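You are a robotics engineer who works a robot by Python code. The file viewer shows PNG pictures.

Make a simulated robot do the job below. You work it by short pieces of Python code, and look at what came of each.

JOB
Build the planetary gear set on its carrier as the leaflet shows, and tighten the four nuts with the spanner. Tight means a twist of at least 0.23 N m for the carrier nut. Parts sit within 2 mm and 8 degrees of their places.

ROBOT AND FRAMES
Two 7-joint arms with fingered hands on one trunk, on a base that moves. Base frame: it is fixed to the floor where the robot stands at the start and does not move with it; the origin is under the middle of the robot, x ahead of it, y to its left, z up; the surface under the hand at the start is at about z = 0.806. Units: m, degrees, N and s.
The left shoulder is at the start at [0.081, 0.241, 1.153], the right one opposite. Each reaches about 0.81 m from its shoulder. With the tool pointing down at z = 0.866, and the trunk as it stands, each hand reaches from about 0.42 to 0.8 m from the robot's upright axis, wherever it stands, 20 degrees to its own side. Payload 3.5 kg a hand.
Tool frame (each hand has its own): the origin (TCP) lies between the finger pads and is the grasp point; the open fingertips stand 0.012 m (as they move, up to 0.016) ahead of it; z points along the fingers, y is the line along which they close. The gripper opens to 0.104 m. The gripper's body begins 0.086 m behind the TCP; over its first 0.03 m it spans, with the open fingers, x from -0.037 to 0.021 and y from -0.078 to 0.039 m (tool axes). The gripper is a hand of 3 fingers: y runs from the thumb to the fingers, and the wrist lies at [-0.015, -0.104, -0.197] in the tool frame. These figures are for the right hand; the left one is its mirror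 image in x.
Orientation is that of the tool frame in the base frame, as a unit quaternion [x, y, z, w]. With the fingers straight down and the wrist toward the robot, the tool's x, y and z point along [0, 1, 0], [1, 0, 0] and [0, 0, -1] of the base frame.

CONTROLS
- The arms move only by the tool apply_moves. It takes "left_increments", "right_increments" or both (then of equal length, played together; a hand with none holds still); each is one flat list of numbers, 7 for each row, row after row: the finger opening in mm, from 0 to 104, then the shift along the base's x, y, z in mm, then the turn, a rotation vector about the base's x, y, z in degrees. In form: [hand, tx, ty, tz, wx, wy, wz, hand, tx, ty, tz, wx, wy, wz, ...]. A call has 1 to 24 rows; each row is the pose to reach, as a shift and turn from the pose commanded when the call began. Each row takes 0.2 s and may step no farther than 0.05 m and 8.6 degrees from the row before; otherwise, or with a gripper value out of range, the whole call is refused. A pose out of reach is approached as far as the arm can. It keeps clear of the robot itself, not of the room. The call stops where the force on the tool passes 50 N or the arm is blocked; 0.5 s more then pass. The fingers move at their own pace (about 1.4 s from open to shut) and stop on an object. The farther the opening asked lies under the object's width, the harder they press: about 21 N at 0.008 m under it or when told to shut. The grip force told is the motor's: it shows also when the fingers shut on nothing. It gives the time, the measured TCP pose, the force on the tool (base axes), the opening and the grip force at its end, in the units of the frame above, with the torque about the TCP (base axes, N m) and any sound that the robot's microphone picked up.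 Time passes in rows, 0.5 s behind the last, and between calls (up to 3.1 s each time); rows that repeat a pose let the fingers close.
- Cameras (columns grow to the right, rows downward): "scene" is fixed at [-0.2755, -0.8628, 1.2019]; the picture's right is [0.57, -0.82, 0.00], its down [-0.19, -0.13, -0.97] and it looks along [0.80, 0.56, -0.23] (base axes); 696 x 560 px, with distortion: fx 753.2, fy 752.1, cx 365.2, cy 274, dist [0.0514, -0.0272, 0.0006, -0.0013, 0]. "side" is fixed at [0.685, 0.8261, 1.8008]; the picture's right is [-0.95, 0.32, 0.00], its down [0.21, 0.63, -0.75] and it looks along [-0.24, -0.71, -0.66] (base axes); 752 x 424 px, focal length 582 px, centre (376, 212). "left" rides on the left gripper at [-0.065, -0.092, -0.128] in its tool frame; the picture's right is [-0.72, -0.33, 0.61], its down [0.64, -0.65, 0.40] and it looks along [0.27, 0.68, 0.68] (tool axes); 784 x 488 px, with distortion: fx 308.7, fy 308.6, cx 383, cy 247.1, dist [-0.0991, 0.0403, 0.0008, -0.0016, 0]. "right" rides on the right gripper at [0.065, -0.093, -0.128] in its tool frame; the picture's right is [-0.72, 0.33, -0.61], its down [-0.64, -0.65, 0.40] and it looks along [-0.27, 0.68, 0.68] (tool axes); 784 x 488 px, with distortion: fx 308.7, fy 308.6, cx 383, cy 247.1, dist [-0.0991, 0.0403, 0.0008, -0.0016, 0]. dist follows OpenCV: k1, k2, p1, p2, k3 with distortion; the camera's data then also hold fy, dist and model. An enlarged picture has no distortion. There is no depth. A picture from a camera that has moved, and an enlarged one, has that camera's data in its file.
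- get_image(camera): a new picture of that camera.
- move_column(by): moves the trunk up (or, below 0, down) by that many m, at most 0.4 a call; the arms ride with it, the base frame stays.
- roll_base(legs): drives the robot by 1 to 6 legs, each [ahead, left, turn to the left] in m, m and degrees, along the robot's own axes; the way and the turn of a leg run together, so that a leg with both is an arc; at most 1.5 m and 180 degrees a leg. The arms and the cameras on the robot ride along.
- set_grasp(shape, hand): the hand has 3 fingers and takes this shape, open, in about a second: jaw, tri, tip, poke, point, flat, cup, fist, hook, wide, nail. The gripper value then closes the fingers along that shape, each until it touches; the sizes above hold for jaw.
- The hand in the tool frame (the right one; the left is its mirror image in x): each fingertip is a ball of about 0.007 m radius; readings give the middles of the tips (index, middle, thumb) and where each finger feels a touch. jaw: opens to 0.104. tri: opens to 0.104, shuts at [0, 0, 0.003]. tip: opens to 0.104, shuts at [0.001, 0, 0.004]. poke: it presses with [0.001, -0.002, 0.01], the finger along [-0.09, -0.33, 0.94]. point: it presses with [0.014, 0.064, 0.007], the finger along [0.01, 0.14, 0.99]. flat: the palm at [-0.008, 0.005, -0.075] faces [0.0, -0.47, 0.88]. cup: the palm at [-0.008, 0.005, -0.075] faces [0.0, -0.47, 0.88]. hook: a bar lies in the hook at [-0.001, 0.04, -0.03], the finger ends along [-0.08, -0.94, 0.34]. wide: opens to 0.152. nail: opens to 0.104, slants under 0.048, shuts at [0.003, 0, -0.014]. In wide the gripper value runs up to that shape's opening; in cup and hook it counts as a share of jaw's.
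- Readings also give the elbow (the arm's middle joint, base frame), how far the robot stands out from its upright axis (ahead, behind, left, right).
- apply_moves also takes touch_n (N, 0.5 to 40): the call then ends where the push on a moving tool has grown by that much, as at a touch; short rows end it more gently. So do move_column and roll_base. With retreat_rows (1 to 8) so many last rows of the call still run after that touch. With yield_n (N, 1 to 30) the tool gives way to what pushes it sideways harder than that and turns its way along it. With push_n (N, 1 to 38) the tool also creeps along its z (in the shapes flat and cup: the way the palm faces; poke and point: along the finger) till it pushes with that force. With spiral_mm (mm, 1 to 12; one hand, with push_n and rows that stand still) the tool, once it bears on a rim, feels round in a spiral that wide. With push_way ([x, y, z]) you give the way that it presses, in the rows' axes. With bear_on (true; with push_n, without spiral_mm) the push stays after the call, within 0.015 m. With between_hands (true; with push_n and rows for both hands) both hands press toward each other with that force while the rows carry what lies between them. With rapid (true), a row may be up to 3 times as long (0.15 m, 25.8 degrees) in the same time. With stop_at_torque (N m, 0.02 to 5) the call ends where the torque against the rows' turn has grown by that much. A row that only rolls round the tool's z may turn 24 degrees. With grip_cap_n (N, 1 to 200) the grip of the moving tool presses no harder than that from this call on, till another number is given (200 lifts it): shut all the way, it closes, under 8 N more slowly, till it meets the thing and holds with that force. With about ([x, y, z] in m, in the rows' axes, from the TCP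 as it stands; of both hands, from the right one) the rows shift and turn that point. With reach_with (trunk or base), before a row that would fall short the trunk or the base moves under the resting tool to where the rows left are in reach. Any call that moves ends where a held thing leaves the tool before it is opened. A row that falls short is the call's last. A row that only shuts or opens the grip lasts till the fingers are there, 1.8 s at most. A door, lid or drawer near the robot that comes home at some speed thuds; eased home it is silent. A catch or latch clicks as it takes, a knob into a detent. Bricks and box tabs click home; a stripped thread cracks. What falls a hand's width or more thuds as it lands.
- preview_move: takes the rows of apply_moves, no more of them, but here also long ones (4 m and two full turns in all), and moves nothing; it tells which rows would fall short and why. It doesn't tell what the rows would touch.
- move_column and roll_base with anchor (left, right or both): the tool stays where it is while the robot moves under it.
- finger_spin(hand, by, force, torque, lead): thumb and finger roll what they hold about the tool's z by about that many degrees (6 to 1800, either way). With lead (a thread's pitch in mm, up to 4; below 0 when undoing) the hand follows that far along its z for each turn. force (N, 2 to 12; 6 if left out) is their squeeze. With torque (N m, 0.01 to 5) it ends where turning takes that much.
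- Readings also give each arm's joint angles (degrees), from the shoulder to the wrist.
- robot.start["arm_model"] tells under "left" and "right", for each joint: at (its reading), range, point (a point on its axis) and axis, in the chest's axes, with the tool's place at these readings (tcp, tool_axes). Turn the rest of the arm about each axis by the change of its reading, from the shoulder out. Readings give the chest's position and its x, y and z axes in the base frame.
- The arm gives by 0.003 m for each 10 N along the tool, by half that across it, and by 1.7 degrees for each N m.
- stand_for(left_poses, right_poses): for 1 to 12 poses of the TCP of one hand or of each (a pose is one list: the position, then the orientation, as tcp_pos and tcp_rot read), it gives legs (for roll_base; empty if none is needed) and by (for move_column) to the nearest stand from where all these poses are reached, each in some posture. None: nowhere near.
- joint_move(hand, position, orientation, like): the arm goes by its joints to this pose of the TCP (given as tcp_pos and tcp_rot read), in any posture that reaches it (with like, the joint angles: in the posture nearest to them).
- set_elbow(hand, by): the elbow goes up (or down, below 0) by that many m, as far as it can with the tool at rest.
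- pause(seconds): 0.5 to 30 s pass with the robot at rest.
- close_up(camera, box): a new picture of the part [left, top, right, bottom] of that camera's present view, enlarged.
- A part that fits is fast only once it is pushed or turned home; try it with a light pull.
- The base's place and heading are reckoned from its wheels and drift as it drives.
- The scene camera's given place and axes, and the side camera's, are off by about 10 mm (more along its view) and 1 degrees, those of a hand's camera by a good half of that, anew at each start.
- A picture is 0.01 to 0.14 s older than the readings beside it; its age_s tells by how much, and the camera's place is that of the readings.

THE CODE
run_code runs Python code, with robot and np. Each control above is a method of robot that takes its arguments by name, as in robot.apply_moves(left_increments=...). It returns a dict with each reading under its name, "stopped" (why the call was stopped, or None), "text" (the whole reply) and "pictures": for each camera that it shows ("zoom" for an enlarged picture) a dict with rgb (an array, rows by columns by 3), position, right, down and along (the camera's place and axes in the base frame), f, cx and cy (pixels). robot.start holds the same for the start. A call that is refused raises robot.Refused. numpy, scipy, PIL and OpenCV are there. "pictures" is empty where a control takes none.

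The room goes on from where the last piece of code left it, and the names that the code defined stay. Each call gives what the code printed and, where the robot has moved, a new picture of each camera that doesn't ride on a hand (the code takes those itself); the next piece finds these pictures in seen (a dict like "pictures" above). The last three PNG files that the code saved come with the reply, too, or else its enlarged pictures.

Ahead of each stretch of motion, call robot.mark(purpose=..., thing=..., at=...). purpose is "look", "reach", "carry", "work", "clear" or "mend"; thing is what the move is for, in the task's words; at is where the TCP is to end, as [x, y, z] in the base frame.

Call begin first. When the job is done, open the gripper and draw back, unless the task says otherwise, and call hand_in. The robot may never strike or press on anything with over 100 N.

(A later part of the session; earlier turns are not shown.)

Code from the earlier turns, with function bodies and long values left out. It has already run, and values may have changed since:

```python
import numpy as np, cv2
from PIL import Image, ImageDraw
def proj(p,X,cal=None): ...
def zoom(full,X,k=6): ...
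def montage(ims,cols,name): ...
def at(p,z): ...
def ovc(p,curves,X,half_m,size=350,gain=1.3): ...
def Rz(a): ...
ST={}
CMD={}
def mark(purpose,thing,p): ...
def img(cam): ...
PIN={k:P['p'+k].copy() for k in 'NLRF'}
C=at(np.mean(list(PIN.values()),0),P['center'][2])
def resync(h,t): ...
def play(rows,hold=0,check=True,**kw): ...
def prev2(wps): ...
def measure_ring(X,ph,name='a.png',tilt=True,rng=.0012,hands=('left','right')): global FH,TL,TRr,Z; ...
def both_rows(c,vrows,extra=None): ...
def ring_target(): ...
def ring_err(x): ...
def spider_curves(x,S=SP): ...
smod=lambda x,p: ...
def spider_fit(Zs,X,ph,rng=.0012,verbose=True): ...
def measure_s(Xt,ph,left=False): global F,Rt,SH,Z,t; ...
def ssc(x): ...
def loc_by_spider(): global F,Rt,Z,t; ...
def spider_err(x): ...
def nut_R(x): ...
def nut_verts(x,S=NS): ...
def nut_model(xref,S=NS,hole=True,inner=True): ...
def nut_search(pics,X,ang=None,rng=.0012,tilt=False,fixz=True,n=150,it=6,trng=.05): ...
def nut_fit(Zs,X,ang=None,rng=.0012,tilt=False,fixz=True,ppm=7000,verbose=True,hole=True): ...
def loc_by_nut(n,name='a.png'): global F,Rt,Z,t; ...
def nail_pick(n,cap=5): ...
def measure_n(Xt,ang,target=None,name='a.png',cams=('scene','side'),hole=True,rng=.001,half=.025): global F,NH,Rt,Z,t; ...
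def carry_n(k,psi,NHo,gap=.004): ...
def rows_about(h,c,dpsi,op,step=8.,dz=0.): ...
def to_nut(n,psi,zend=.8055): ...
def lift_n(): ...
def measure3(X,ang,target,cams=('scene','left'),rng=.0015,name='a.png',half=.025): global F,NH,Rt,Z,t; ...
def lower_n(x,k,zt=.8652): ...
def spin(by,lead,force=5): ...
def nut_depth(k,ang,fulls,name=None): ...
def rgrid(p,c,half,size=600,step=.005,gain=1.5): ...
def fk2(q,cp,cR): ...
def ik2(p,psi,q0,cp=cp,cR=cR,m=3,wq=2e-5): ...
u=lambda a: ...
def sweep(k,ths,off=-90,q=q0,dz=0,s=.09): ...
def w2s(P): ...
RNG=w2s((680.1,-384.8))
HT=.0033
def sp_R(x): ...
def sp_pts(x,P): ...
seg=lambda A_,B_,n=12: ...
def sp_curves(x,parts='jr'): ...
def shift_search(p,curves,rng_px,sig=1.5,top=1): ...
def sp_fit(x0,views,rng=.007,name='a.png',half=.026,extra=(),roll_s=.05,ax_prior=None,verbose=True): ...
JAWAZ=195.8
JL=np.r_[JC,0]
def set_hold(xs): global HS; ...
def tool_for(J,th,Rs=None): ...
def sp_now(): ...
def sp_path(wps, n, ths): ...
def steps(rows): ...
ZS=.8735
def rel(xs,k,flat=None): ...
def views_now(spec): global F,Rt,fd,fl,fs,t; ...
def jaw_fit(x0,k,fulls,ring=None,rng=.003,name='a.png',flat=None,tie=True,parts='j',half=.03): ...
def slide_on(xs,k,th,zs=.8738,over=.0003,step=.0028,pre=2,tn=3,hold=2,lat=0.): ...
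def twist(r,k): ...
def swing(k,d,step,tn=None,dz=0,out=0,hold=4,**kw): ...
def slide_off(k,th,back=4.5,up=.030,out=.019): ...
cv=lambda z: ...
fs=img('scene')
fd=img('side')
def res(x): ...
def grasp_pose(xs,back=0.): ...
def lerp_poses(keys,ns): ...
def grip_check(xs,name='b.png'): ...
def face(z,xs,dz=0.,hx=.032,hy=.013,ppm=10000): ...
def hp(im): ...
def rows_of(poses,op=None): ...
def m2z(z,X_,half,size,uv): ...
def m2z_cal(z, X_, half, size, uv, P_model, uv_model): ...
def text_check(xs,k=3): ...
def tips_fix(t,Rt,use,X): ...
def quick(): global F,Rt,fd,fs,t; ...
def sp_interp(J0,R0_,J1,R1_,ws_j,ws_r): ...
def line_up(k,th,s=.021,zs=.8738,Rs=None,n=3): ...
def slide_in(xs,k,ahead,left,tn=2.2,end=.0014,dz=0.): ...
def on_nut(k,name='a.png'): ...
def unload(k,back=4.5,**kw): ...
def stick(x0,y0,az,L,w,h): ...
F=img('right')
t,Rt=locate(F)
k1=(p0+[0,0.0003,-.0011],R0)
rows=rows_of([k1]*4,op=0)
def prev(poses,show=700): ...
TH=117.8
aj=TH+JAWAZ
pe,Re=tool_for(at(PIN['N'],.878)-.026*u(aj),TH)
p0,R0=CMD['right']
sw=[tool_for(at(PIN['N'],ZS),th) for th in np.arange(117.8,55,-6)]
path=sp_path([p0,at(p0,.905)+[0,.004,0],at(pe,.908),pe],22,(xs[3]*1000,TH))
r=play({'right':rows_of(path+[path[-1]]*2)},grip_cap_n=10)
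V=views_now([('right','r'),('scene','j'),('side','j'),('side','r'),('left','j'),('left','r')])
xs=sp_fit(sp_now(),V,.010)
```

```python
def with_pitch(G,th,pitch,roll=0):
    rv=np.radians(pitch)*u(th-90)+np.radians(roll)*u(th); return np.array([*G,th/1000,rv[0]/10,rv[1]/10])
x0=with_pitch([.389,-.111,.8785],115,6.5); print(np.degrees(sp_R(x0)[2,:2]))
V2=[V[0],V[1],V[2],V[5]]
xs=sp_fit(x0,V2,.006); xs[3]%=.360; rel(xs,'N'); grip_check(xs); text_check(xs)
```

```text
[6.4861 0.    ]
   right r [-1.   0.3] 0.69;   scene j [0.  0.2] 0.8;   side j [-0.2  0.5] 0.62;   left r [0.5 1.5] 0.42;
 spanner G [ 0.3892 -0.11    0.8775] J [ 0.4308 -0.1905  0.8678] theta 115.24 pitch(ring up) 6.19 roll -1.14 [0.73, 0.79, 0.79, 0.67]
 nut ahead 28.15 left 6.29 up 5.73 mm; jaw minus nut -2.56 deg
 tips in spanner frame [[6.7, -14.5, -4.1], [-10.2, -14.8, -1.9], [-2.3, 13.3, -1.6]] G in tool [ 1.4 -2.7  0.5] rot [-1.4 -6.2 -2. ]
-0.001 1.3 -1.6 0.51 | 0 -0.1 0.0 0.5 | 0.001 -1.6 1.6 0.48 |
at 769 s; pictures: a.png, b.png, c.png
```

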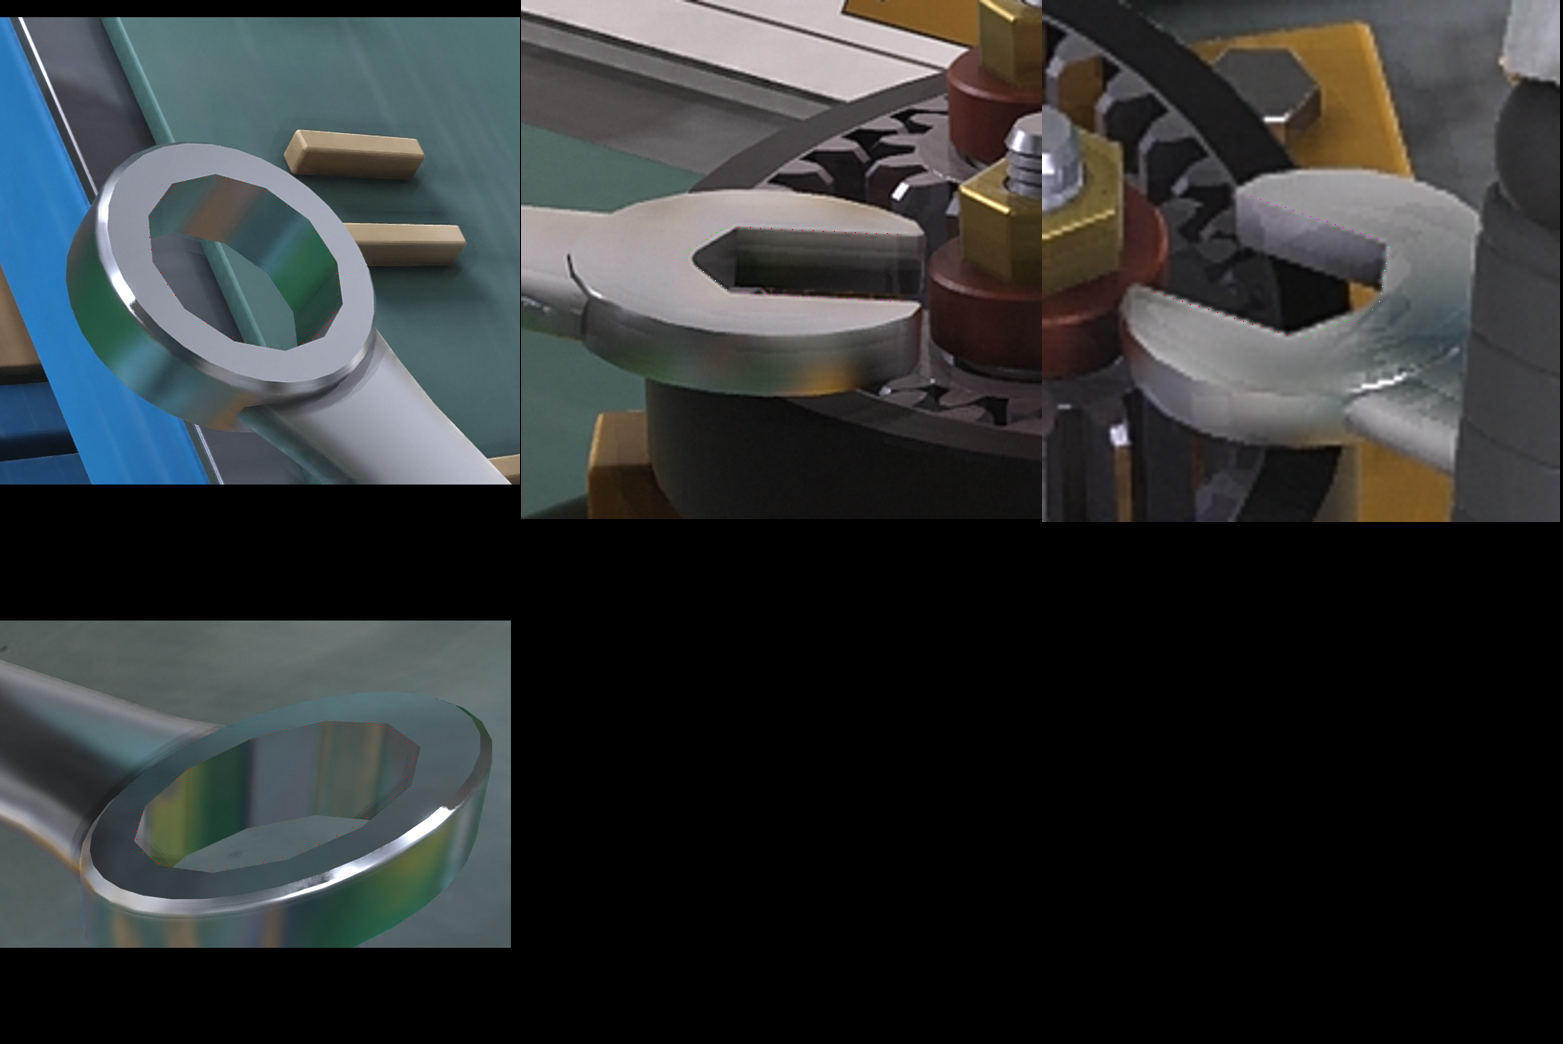

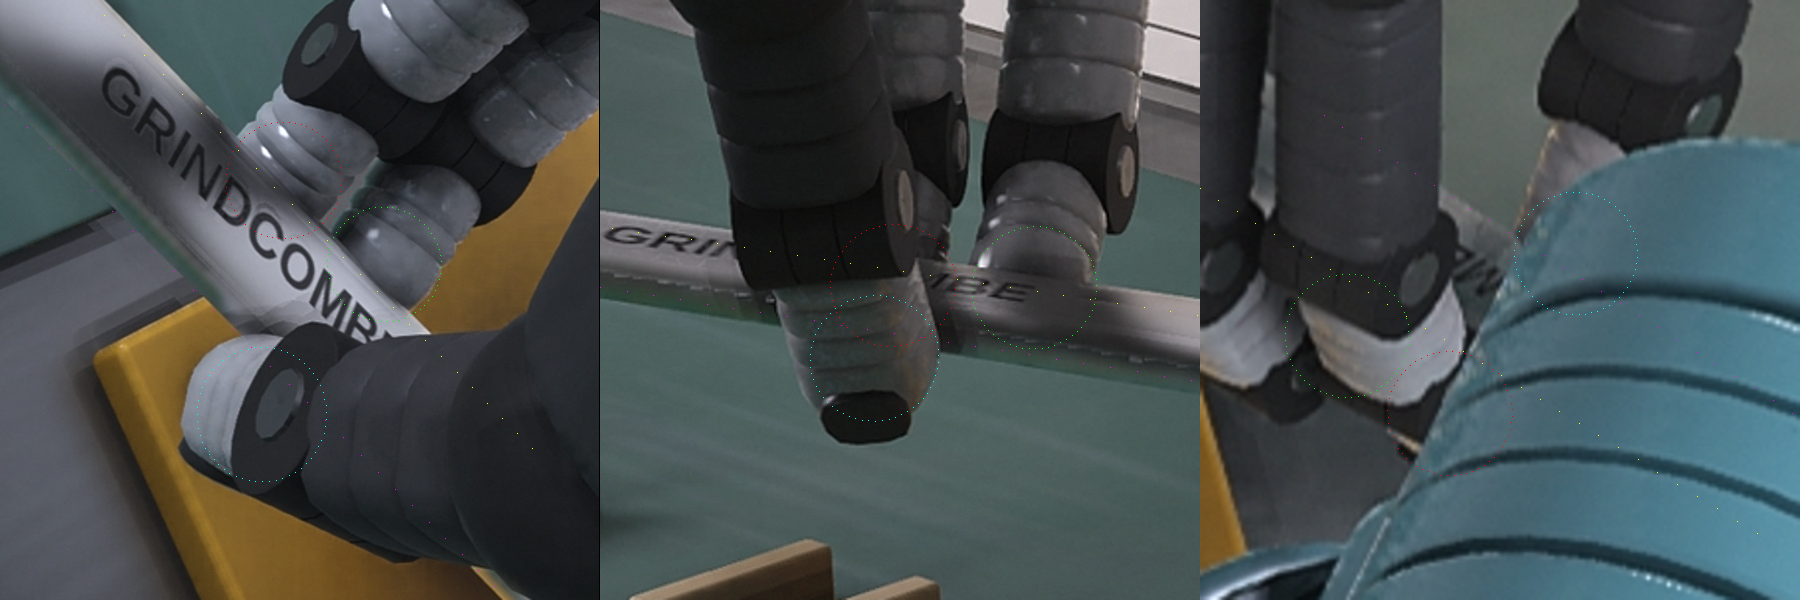

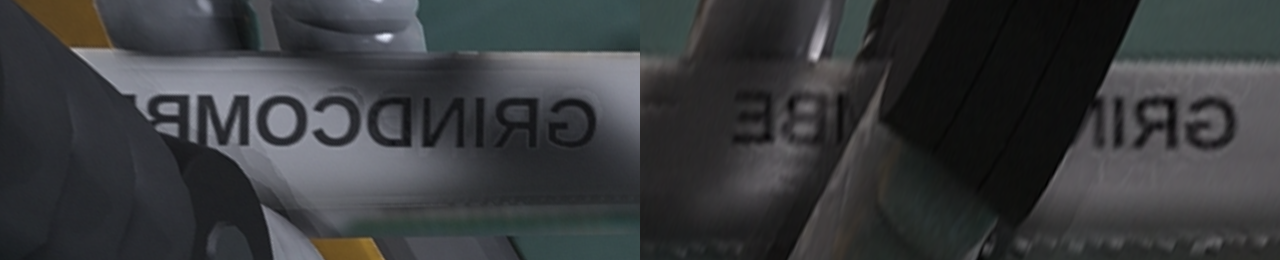

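```python
set_hold(xs)
Rp=lambda th,pitch: sp_R(with_pitch([0,0,0],th,pitch))
sw=[tool_for(at(PIN['N'],ZS),None,Rp(th,1.)) for th in np.arange(117.8,55,-6)]
pv=prev(sw)
r=line_up('N',117.8,Rs=Rp(117.8,.5),n=4)
V=views_now([('right','r'),('scene','j'),('side','j'),('left','r')]); resync('right',t)
xs=sp_fit(sp_now(),V,.005); xs[3]%=.360; rel(xs,'N'); grip_check(xs)
```

```text
every row is in reach
right fingertips at the last pose, as now bent (base frame): [[0.516, -0.13, 0.872], [0.508, -0.145, 0.874], [0.488, -0.123, 0.874]]
t=770.6 right tcp [ 0.3941 -0.1111  0.8773] psi 30.1 err [-3.2  2.1  2.2] [-0.2 -0.   0.4] F [-2.6, 5.1, -0.6] T [-0.01, -0.01, 0.0] open 0.0113 grip 10.3 | stopped: None
[[0.0088, 0.0111, 0.004], [-0.0088, 0.0109, 0.0027], [0.0021, -0.0135, 0.0035]] [[0.0085, 0.0088, 0.0003], [-0.0084, 0.0076, 0.0028], [0.0025, -0.0098, 0.0014]] [-2.44, 4.35, -0.69]
loc ['dL_nr', 'N', 'R', 'F'] maxres 0.7 stn [-2.4  0.7 -0.8] [ 0.02 -0.04  0.03] tool [ 0.3954 -0.111   0.8762] minus cmd [-1.9  2.2  1.1] [0.1  0.04 0.42]
   right r [ 1.8 -4. ] 0.26;   scene j [-2.7  2. ] 0.43;   side j [2.3 1.5] 0.49;   left r [-4.5 -2. ] 0.37;
 spanner G [ 0.3901 -0.1105  0.8773] J [ 0.4325 -0.191   0.8739] theta 115.76 pitch(ring up) 2.15 roll 1.10 [0.41, 0.5, 0.25, 0.31]
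 nut ahead 26.64 left 5.14 up -0.35 mm; jaw minus nut -2.04 deg
 tips in spanner frame [[6.2, -15.0, -6.1], [-11.0, -16.1, -2.5], [-2.2, 9.1, -4.6]] G in tool [ 3.  -4.3 -1.3] rot [-0.1 -7.8 -4.4]
at 771 s; pictures: scene, side, a.png, b.png
```

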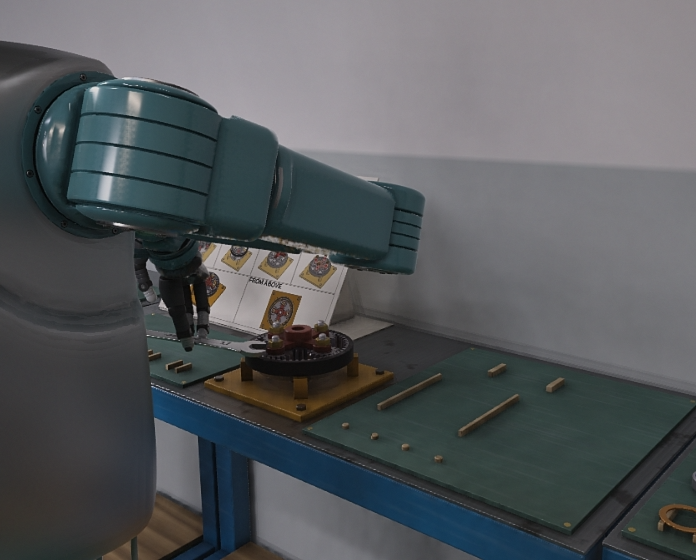

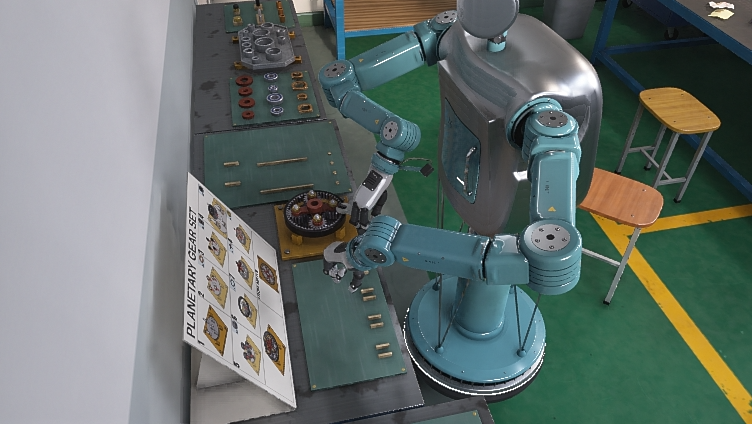

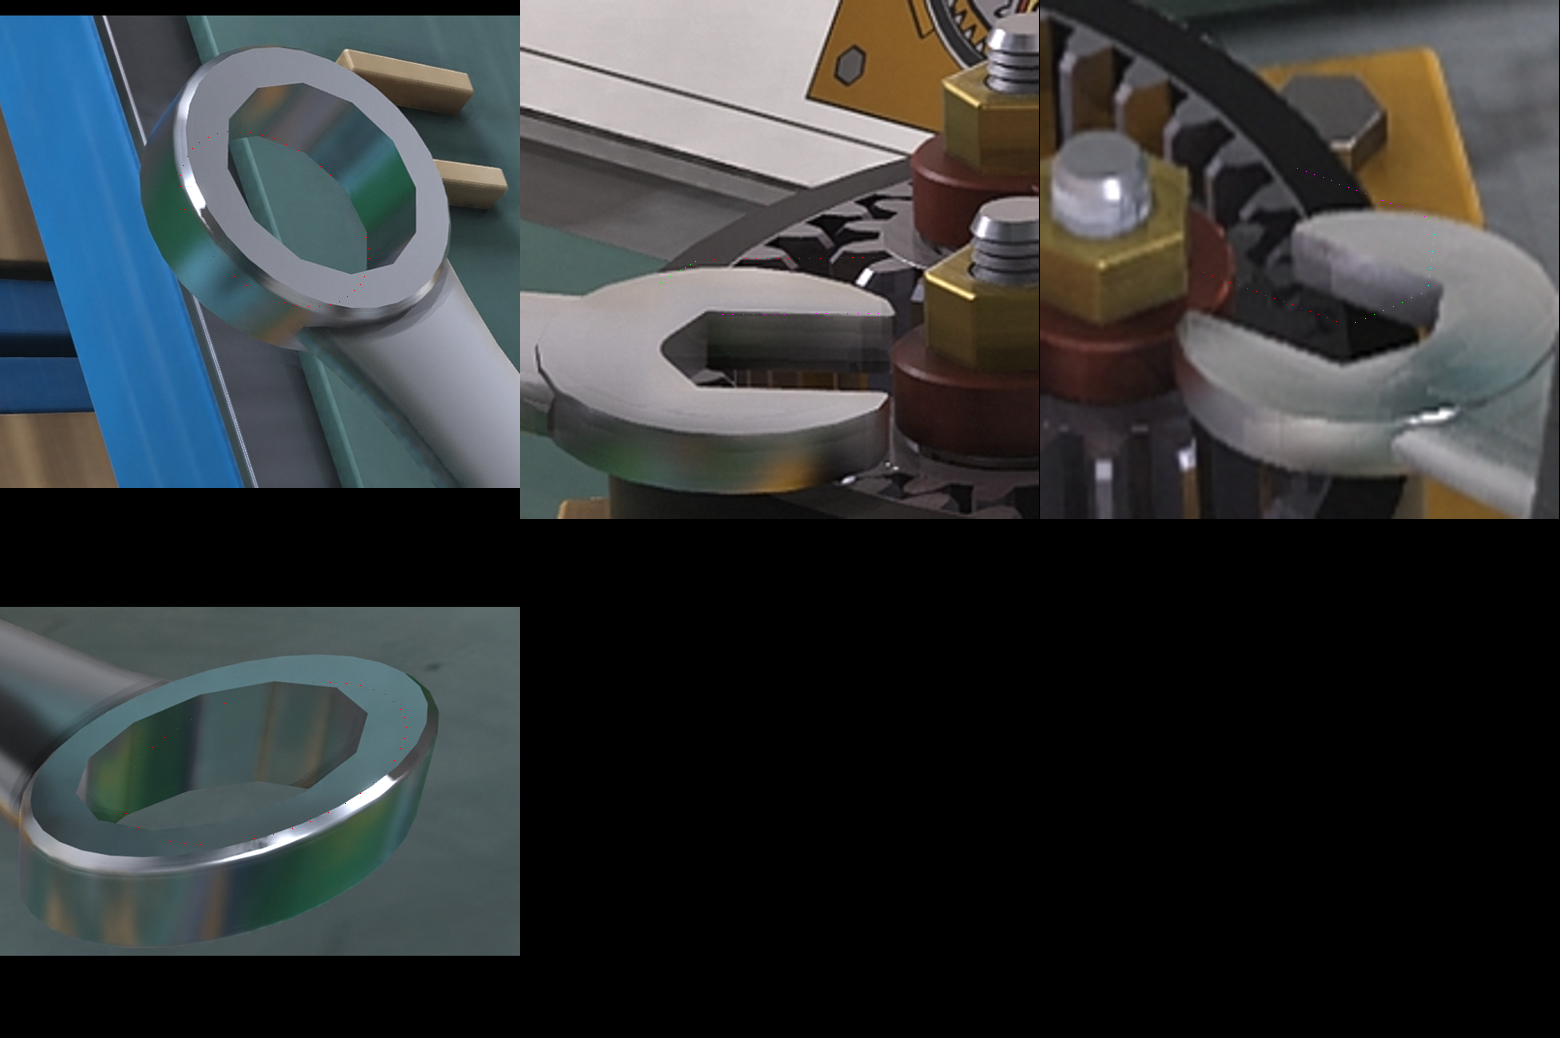

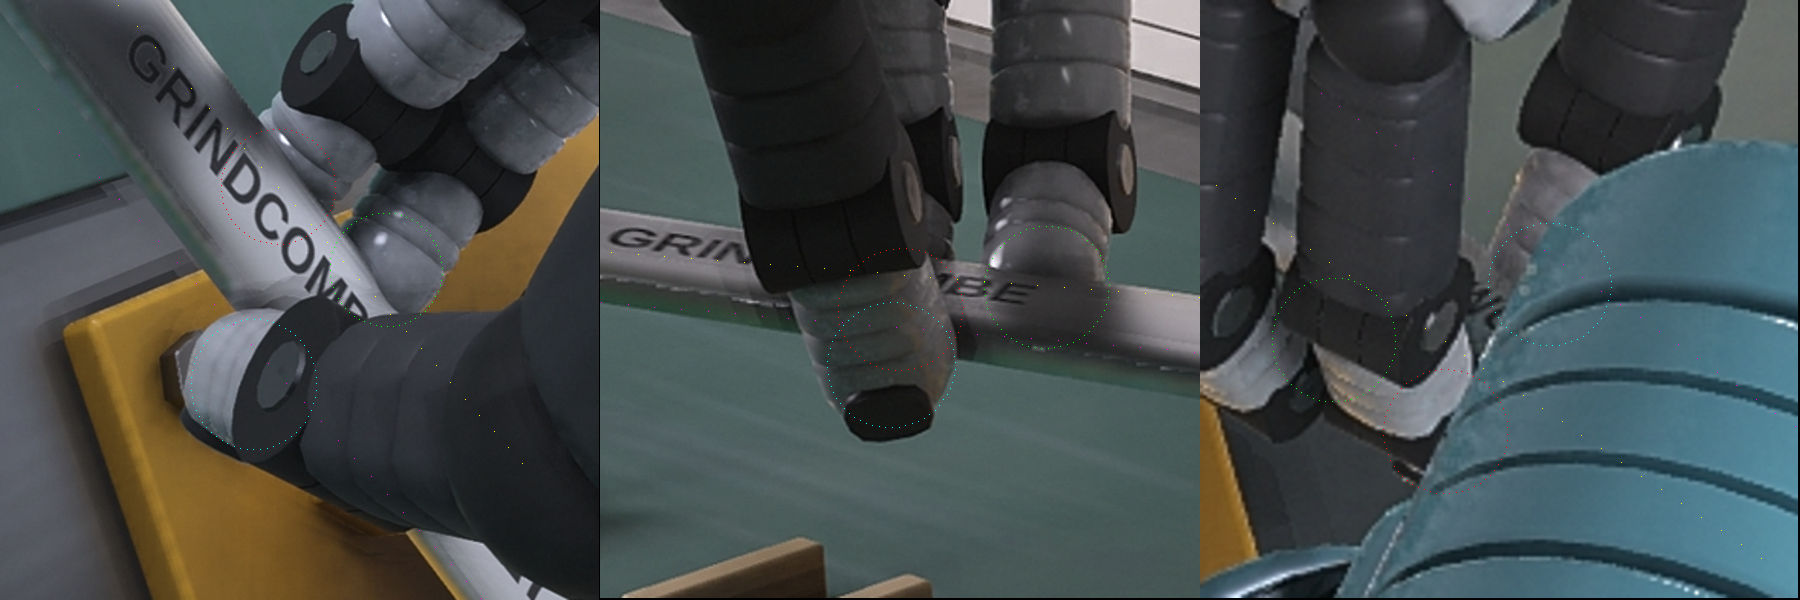

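```python
x0=with_pitch([.3905,-.1105,.8775],115.5,6.5)
xs=sp_fit(x0,V,.004); xs[3]%=.360; rel(xs,'N'); grip_check(xs); text_check(xs)
```

```text
right r [ 0.5 -0.7] 0.61;   scene j [-0.7  0.3] 0.6;   side j [0.3 0.2] 0.57;   left r [-1.8  2.8] 0.23;
 spanner G [ 0.3914 -0.1095  0.8769] J [ 0.4324 -0.1902  0.8671] theta 114.67 pitch(ring up) 6.31 roll -4.71 [0.94, 0.79, 1.0, 0.22]
 nut ahead 27.19 left 5.14 up 6.37 mm; jaw minus nut -3.13 deg
 tips in spanner frame [[5.6, -12.6, -7.5], [-11.3, -14.4, -2.7], [-3.0, 11.0, -2.8]] G in tool [ 3.2 -2.7 -0.9] rot [ -6.1 -11.7  -5.7]
-0.001 -0.2 0.1 0.51 | 0 -1.6 1.4 0.5 | 0.001 -2.9 2.6 0.49 |
at 771 s; pictures: a.png, b.png, c.png
```

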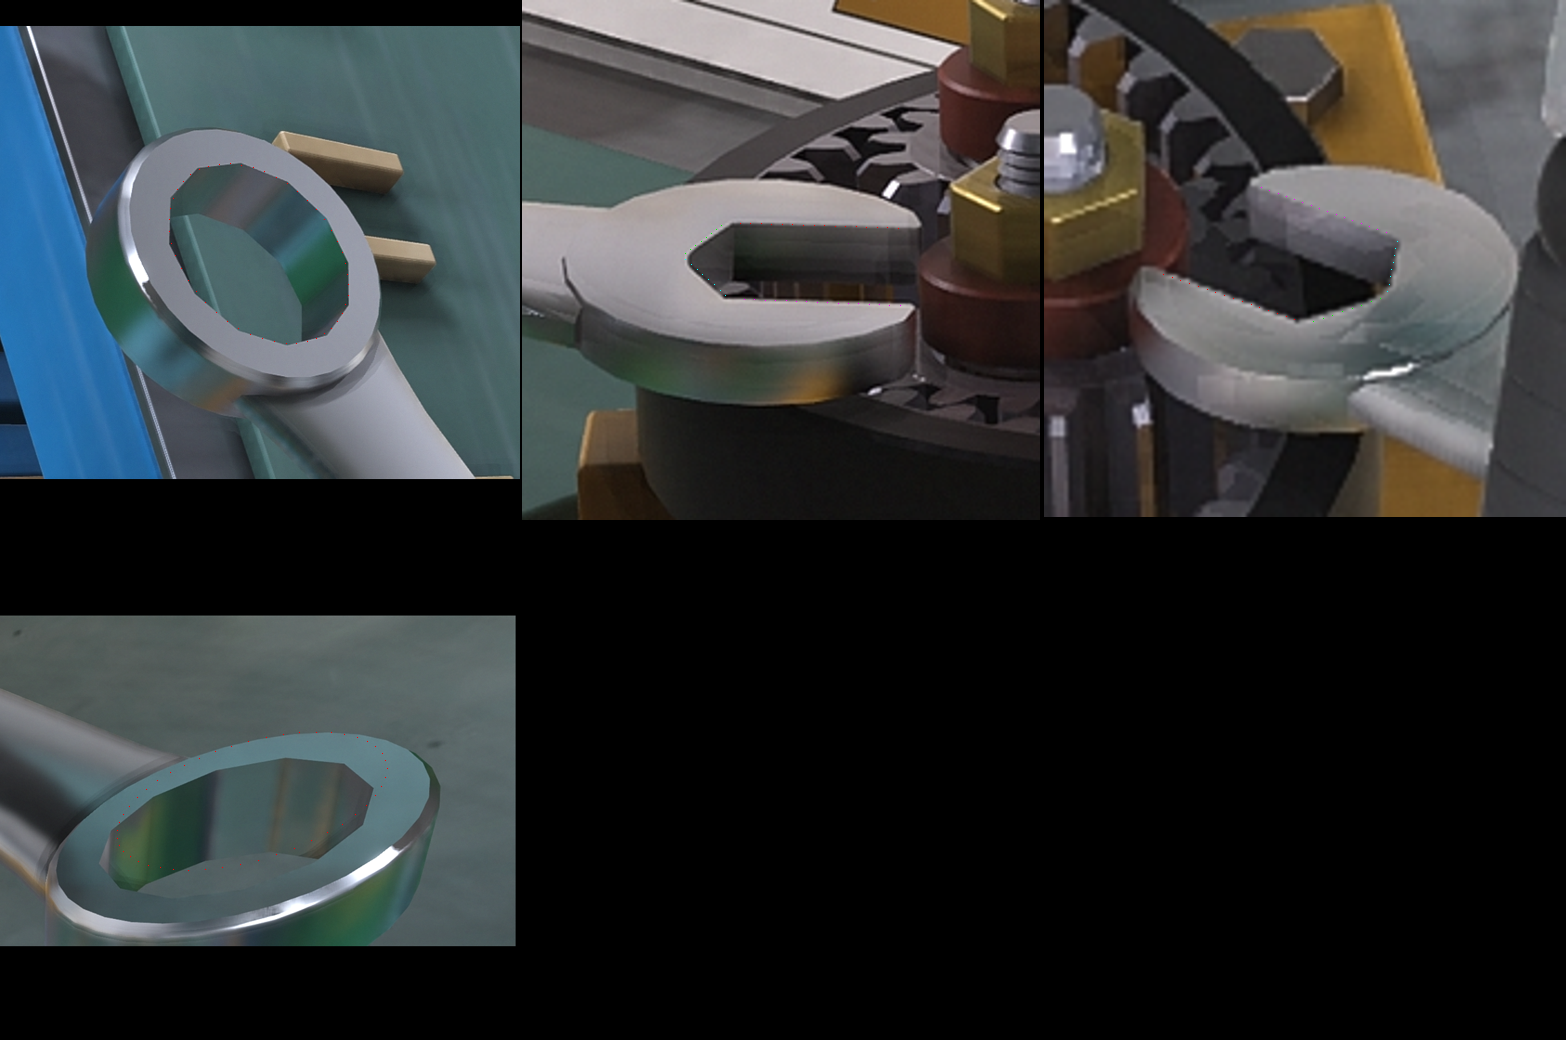

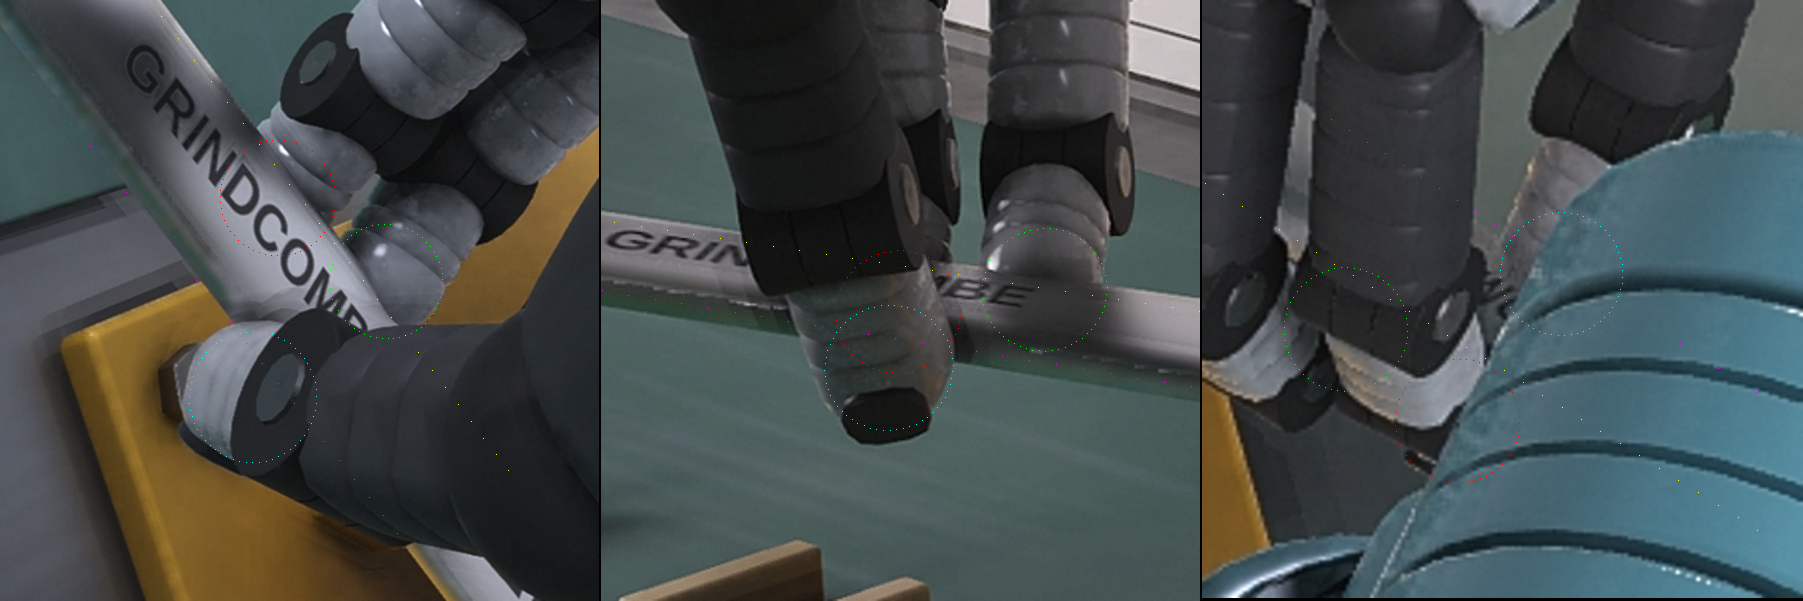

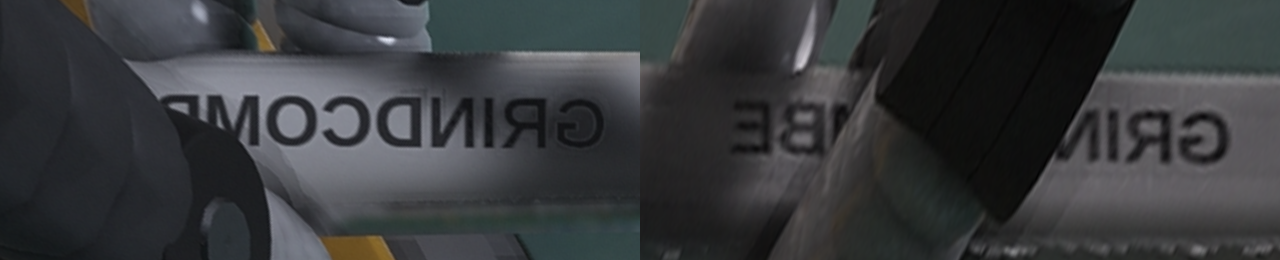

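```python
p0,R0=CMD['right']; J=sp_pts(xs,[JL])[0]
poses=[]
for b,z,a in ((.002,0,0),(.0045,.0003,0),(.006,.002,-1),(.007,.007,-4),(.007,.014,-8),(.007,.021,-13),(.007,.027,-17),(.007,.031,-19.5),(.007,.032,-20)):
    Q=Rz(a); poses.append((J+Q@(p0-J)+b*u(125)+[0,0,z],Q@R0))
mark('mend','spanner: back off the boss',poses[-1][0])
set_hold(xs)
r=play({'right':rows_of(poses+[poses[-1]]*2)},grip_cap_n=8); print(ST['right_fingertips'],r.get('right_touch'),ST['right_opening'])
V=views_now([('right','r'),('scene','j'),('side','j')]); resync('right',t)
xs=sp_fit(sp_now(),V,.012); xs[3]%=.360; grip_check(xs)
```

```text
t=773.1 right tcp [ 0.4223 -0.0969  0.9082] psi 9.8 err [ 1.6  0.5 -0. ] [-0.4 -0.2  0. ] F [-0.1, 0.4, -1.7] T [0.01, 0.04, 0.02] open 0.0112 grip 7.9 | stopped: None
[[0.0082, 0.0104, 0.0037], [-0.0088, 0.0109, 0.0027], [-0.0006, -0.0123, 0.0034]] [[0.0084, 0.0091, -0.0009], [-0.0088, 0.008, 0.0041], [-0.0005, -0.0085, 0.0013]] 0.0112
loc ['dL_nr', 'dL_fr', 'N', 'R'] maxres 1.3 stn [-0.6 -0.6 -0.8] [ 0.02 -0.08 -0.04] tool [ 0.4216 -0.0984  0.9079] minus cmd [ 1.  -1.1 -0.3] [-0.18 -0.28  0.13]
   right r [ 7.7 -2.3] 0.51;   scene j [2.5 7.5] 0.59;   side j [-10.    1.7] 0.36;
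 spanner G [ 0.4197 -0.0979  0.9083] J [ 0.4346 -0.1852  0.8869] theta 97.09 pitch(ring up) 13.64 roll -4.18 [0.88, 0.83, 0.25]
 tips in spanner frame [[6.0, -11.3, -7.6], [-9.6, -13.0, -1.1], [-3.0, 10.6, -2.1]] G in tool [ 0.8 -1.8 -0.5] rot [ -5.5 -19.6  -2.9]
at 773 s; pictures: scene, side, a.png, b.png
```

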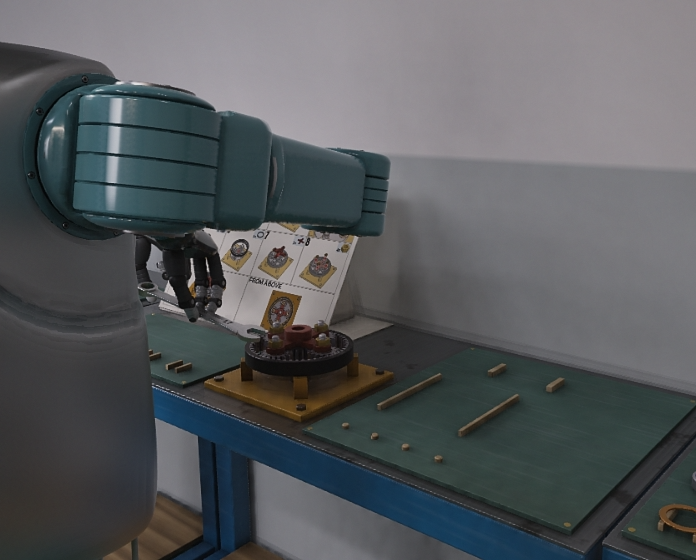

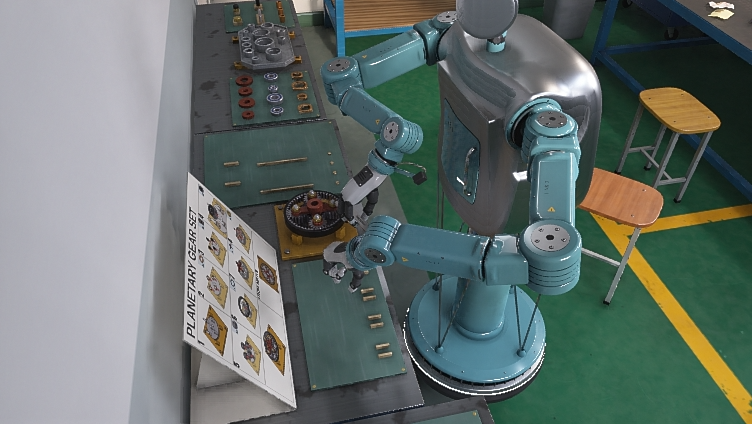

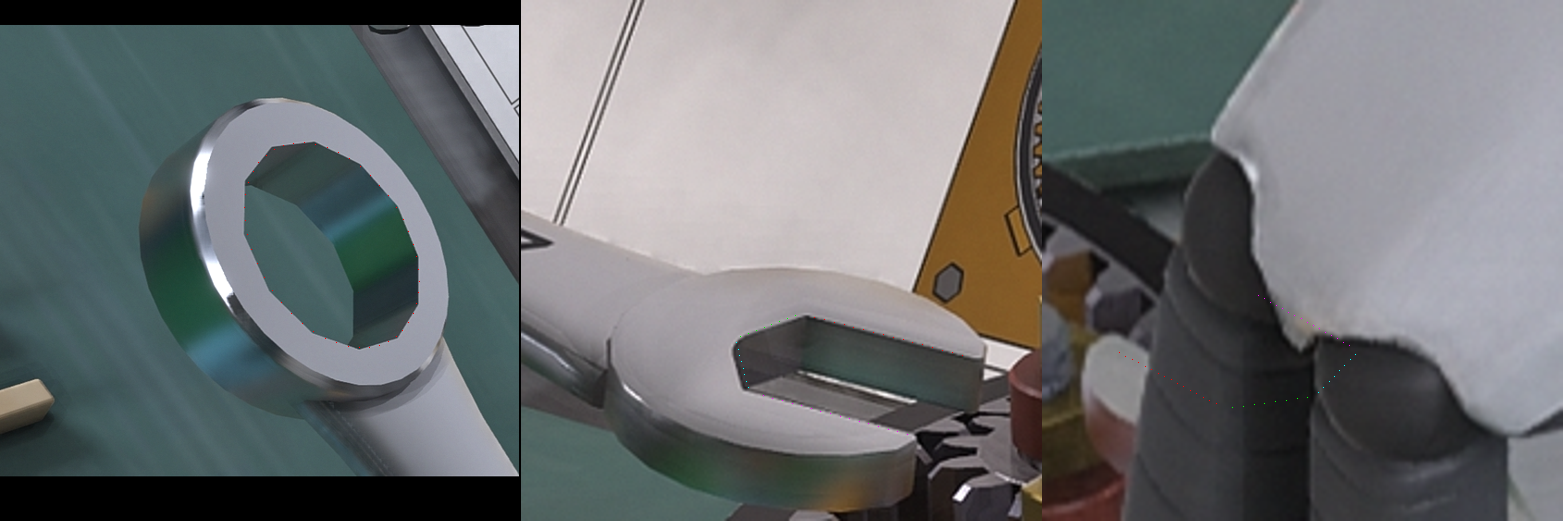

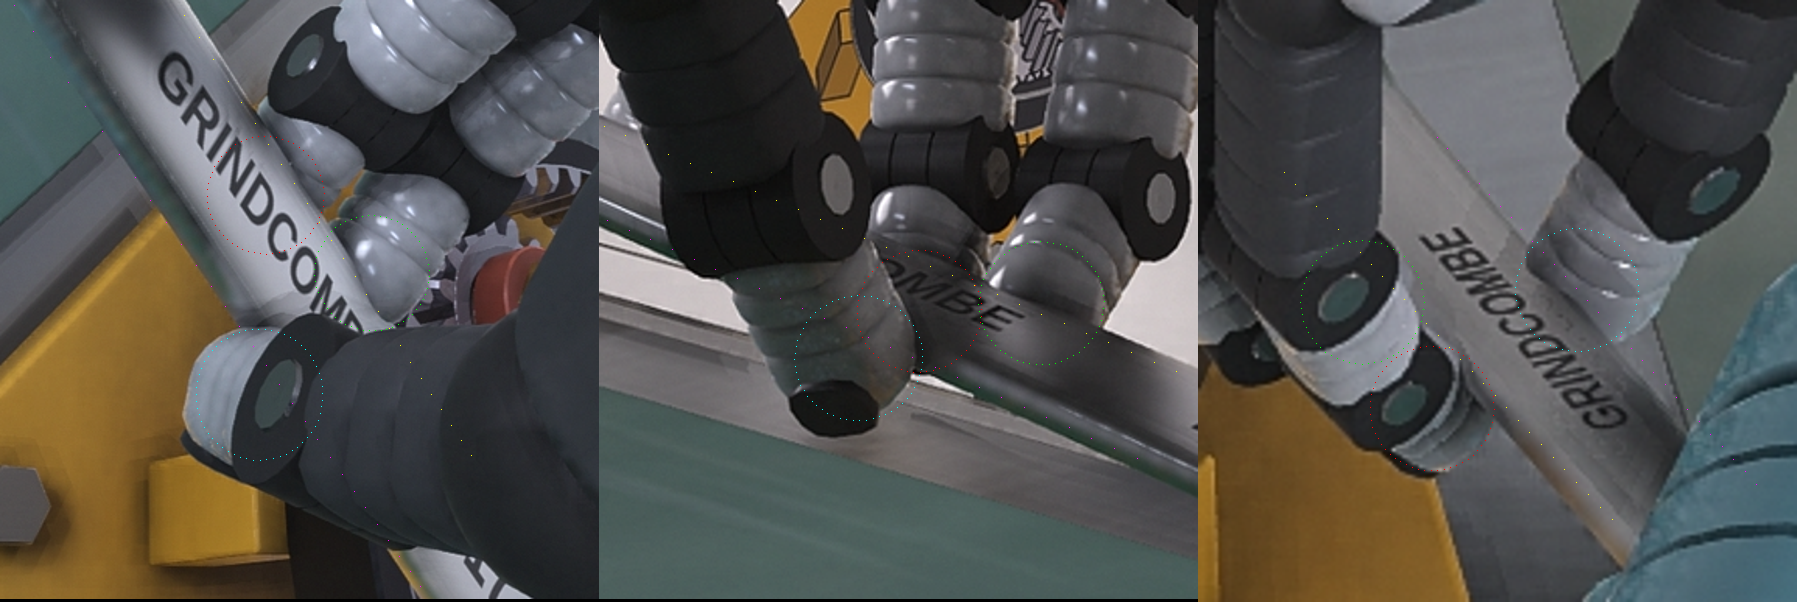

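```python
set_hold(xs)
Rp=lambda th,pitch,roll=0: sp_R(with_pitch([0,0,0],th,pitch,roll))
THL=120.
rim=at(C,0)[:3]*[1,1,0]+.0755*u(THL)+[0,0,.8592] if np.ndim(C) else None
print(rim)
LE=np.array([-.080,0,-HT])   # point of the head's underside that lies on the rim's edge
def lean(pitch,dz=0,th=THL,rel=0,roll=0):
    Rs=Rp(th,pitch,roll); G=rim+[0,0,dz]-Rs@LE; R=Rp(th,pitch+rel,roll)@HS[1].T; return G-R@HS[0],R,G,Rs
for pt in (2,-8,-15.5):
    p,R,G,Rs=lean(pt); print(pt,G.round(4),(G+Rs@JL).round(4),(G+Rs@np.r_[RNG[0]+.0135,RNG[1],-.0056]).round(4),np.degrees(np.arccos(-R[2,2])).round(1))
xl=with_pitch(G,THL,-15.5)
X=G
montage([ovc(zoom(f,X,2.5),sp_curves(xl,'j')+sp_curves(xl,'r')+sp_curves(xl,'h'),X,.12,size=700) for f in (fs,fd)]+[Image.fromarray(F['rgb'])],3,'a.png')
pv=prev([lean(8,.02)[:2],lean(2)[:2],lean(-4,rel=2)[:2],lean(-10,rel=6)[:2],lean(-15.5,rel=10)[:2]])
```

```text
[ 0.4611 -0.1462  0.8592]
2 [ 0.4212 -0.077   0.8653] [ 0.4694 -0.1542  0.8621] [0.3683 0.0164 0.8634] 18.3
-8 [ 0.4212 -0.0772  0.8513] [ 0.4691 -0.1536  0.864 ] [0.3693 0.0146 0.8309] 28.0
-15.5 [ 0.4221 -0.0786  0.841 ] [ 0.4687 -0.153   0.8653] [0.3719 0.01   0.8069] 35.4
every row is in reach
right fingertips at the last pose, as now bent (base frame): [[0.432, -0.069, 0.833], [0.44, -0.081, 0.841], [0.415, -0.087, 0.84]]
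at 773 s; pictures: scene, side
```

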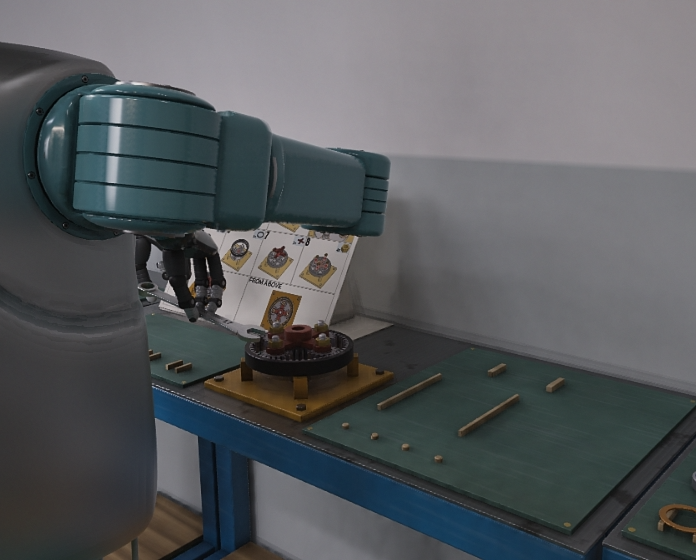

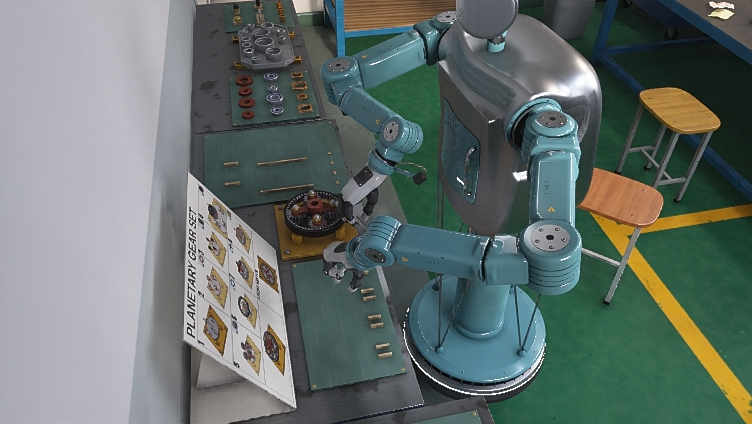

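```python
fl=img('left')
def topview(f,z,x0=.33,x1=.56,y0=-.20,y1=.12,ppm=2400):
    xs_=np.arange(x1,x0,-1/ppm); ys_=np.arange(y1,y0,-1/ppm); Xg,Yg=np.meshgrid(xs_,ys_,indexing='ij'); P=np.c_[Xg.ravel(),Yg.ravel(),np.full(Xg.size,z)]
    uv=proj(f,P).reshape(*Xg.shape,2).astype(np.float32); im=cv2.remap(f['rgb'],uv[...,0],uv[...,1],cv2.INTER_CUBIC).copy()
    for x in np.arange(.35,x1,.05):
        i=int((x1-x)*ppm); im[i,::6]=(255,255,0); cv2.putText(im,'%.2f'%x,(2,i-2),0,.4,(255,255,0))
    for y in np.arange(-.15,y1,.05):
        j=int((y1-y)*ppm); im[::6,j]=(255,255,0); cv2.putText(im,'%.2f'%y,(j+2,12),0,.4,(255,255,0))
    for c in sp_curves(xl,'j')+sp_curves(xl,'r')+sp_curves(xl,'h'):
        for q in c: cv2.circle(im,(int((y1-q[1])*ppm),int((x1-q[0])*ppm)),1,(255,0,0),-1)
    return Image.fromarray(im)
zs_=zoom(fs,np.array([.41,0,.81]),4); zd_=zoom(fd,np.array([.41,0,.81]),3)
montage([topview(zs_,.8142),topview(zd_,.8142),topview(zoom(F,np.array([.40,0,.81]),1.5),.8142),Image.fromarray(fl['rgb'])],2,'a.png')
```

```text
at 773 s; pictures: a.png
```

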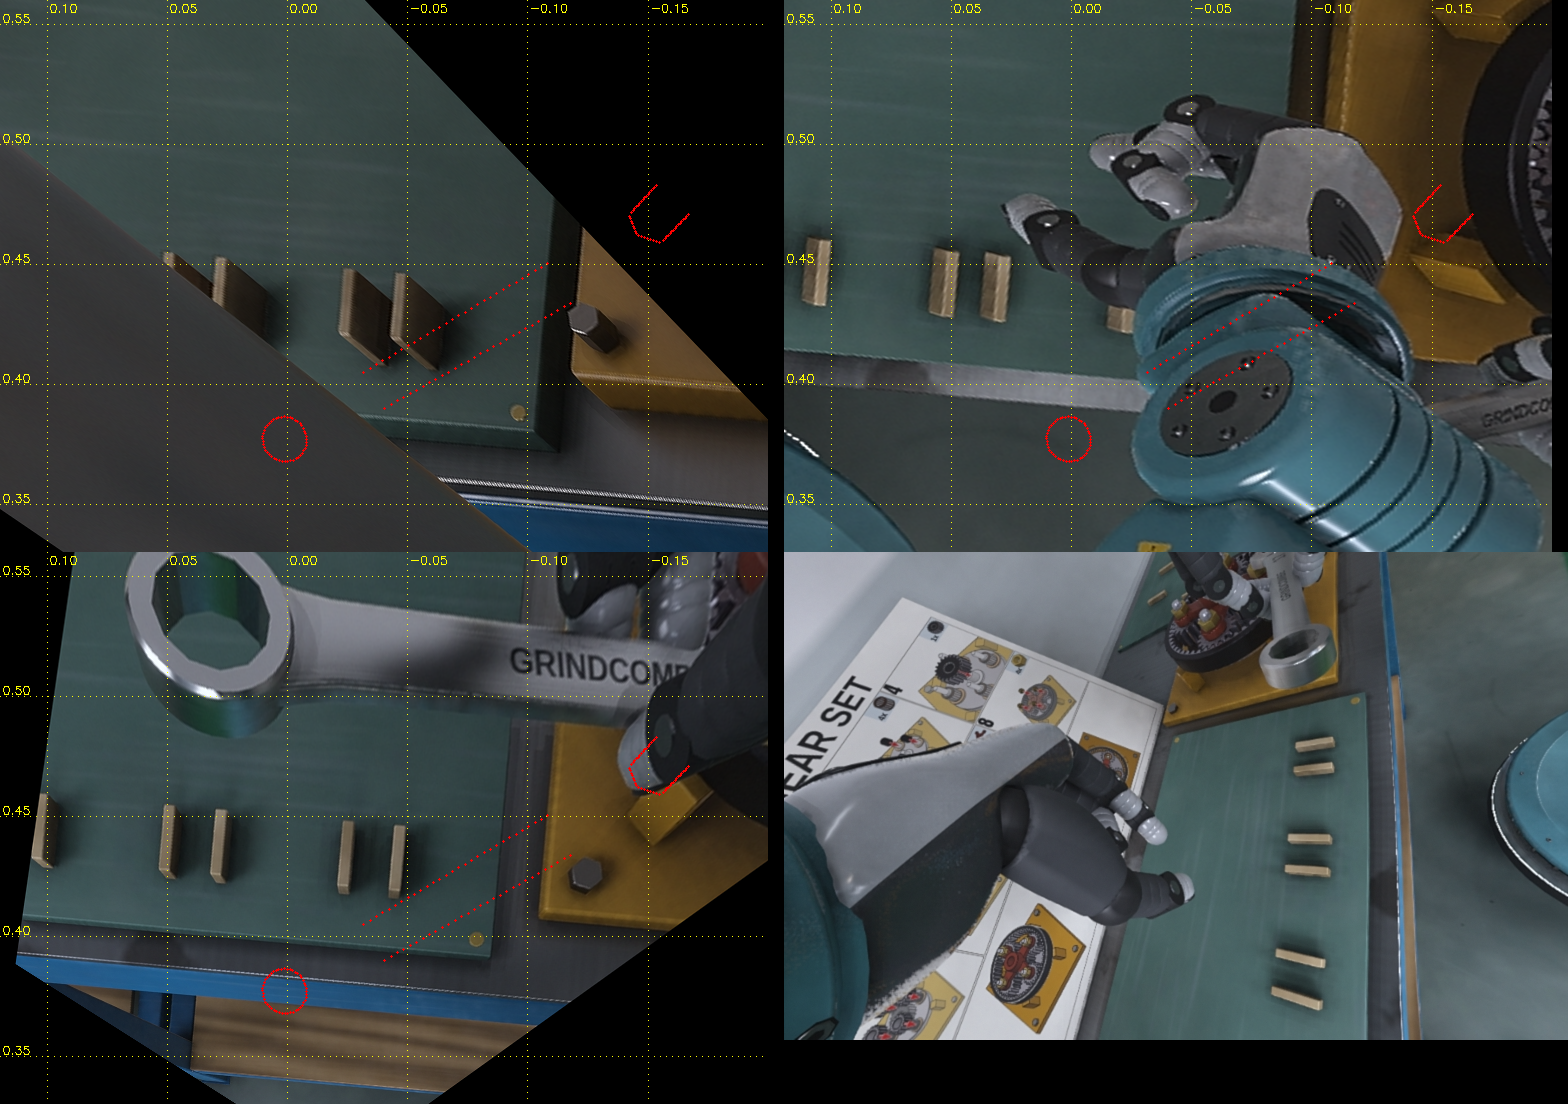

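```python
def sp_pose(G,th,pitch,roll=0):
    R=Rp(th,pitch,roll)@HS[1].T; return np.array(G)-R@HS[0],R
K=[((.421,-.090,.909),96,12.5,-4),((.425,-.070,.909),94,11,-4),((.429,-.045,.906),91,9.5,-3.5),((.433,-.020,.897),88,8,-3),((.435,-.003,.880),86,6.5,-3),((.436,.005,.860),85,5,-2.5),((.436,.007,.845),84.5,4,-2),((.436,.007,.837),84.5,3.5,-2),((.436,.007,.835),84.5,3.5,-2)]
poses=[sp_pose(*k) for k in K]; poses+=[poses[-1]]*2
rr=rows_of(poses); print(steps(rr))
dl=np.array([.03,.13,.035])*1000; wl=[.08,.28,.52,.74,.9,.98,1,1,1,1,1]
rl=np.array([[25,*(dl*w),0,0,0] for w in wl])
pv=robot.preview_move(right_increments=rr.ravel().tolist(),left_increments=rl.ravel().tolist()); print(pv['text'][:900])
print(poses[-1][0],np.degrees(np.arccos(-poses[-1][1][2,2])),CMD['left'][0])
```

```text
(np.float64(26.8), np.float64(3.4))
right hand would fall short: row 4, 5, 6, 7, 8, 9, 10, 11 (row 4: joint 2 at its end (1 is at the shoulder); short by 0.003 m and 0.0 degrees; no clear posture reaches the last pose from here; it does with the base 0.071 m ahead and 0.071 to the left; it does with the tool turned by [22.0, 19.0, -7.0] degrees about the base axes; with reach_with the robot looks for a place from which the rows are in reach)
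left fingertips at the last pose, as now bent (base frame): [[0.541, 0.175, 0.921], [0.534, 0.198, 0.972], [0.518, 0.207, 0.922]]
right fingertips at the last pose, as now bent (base frame): [[0.45, 0.012, 0.828], [0.45, -0.005, 0.834], [0.426, 0.005, 0.833]]
[0.4378 0.006  0.8347] 16.332022191470557 [0.4985 0.0605 0.8904]
at 773 s; pictures: scene, side
```

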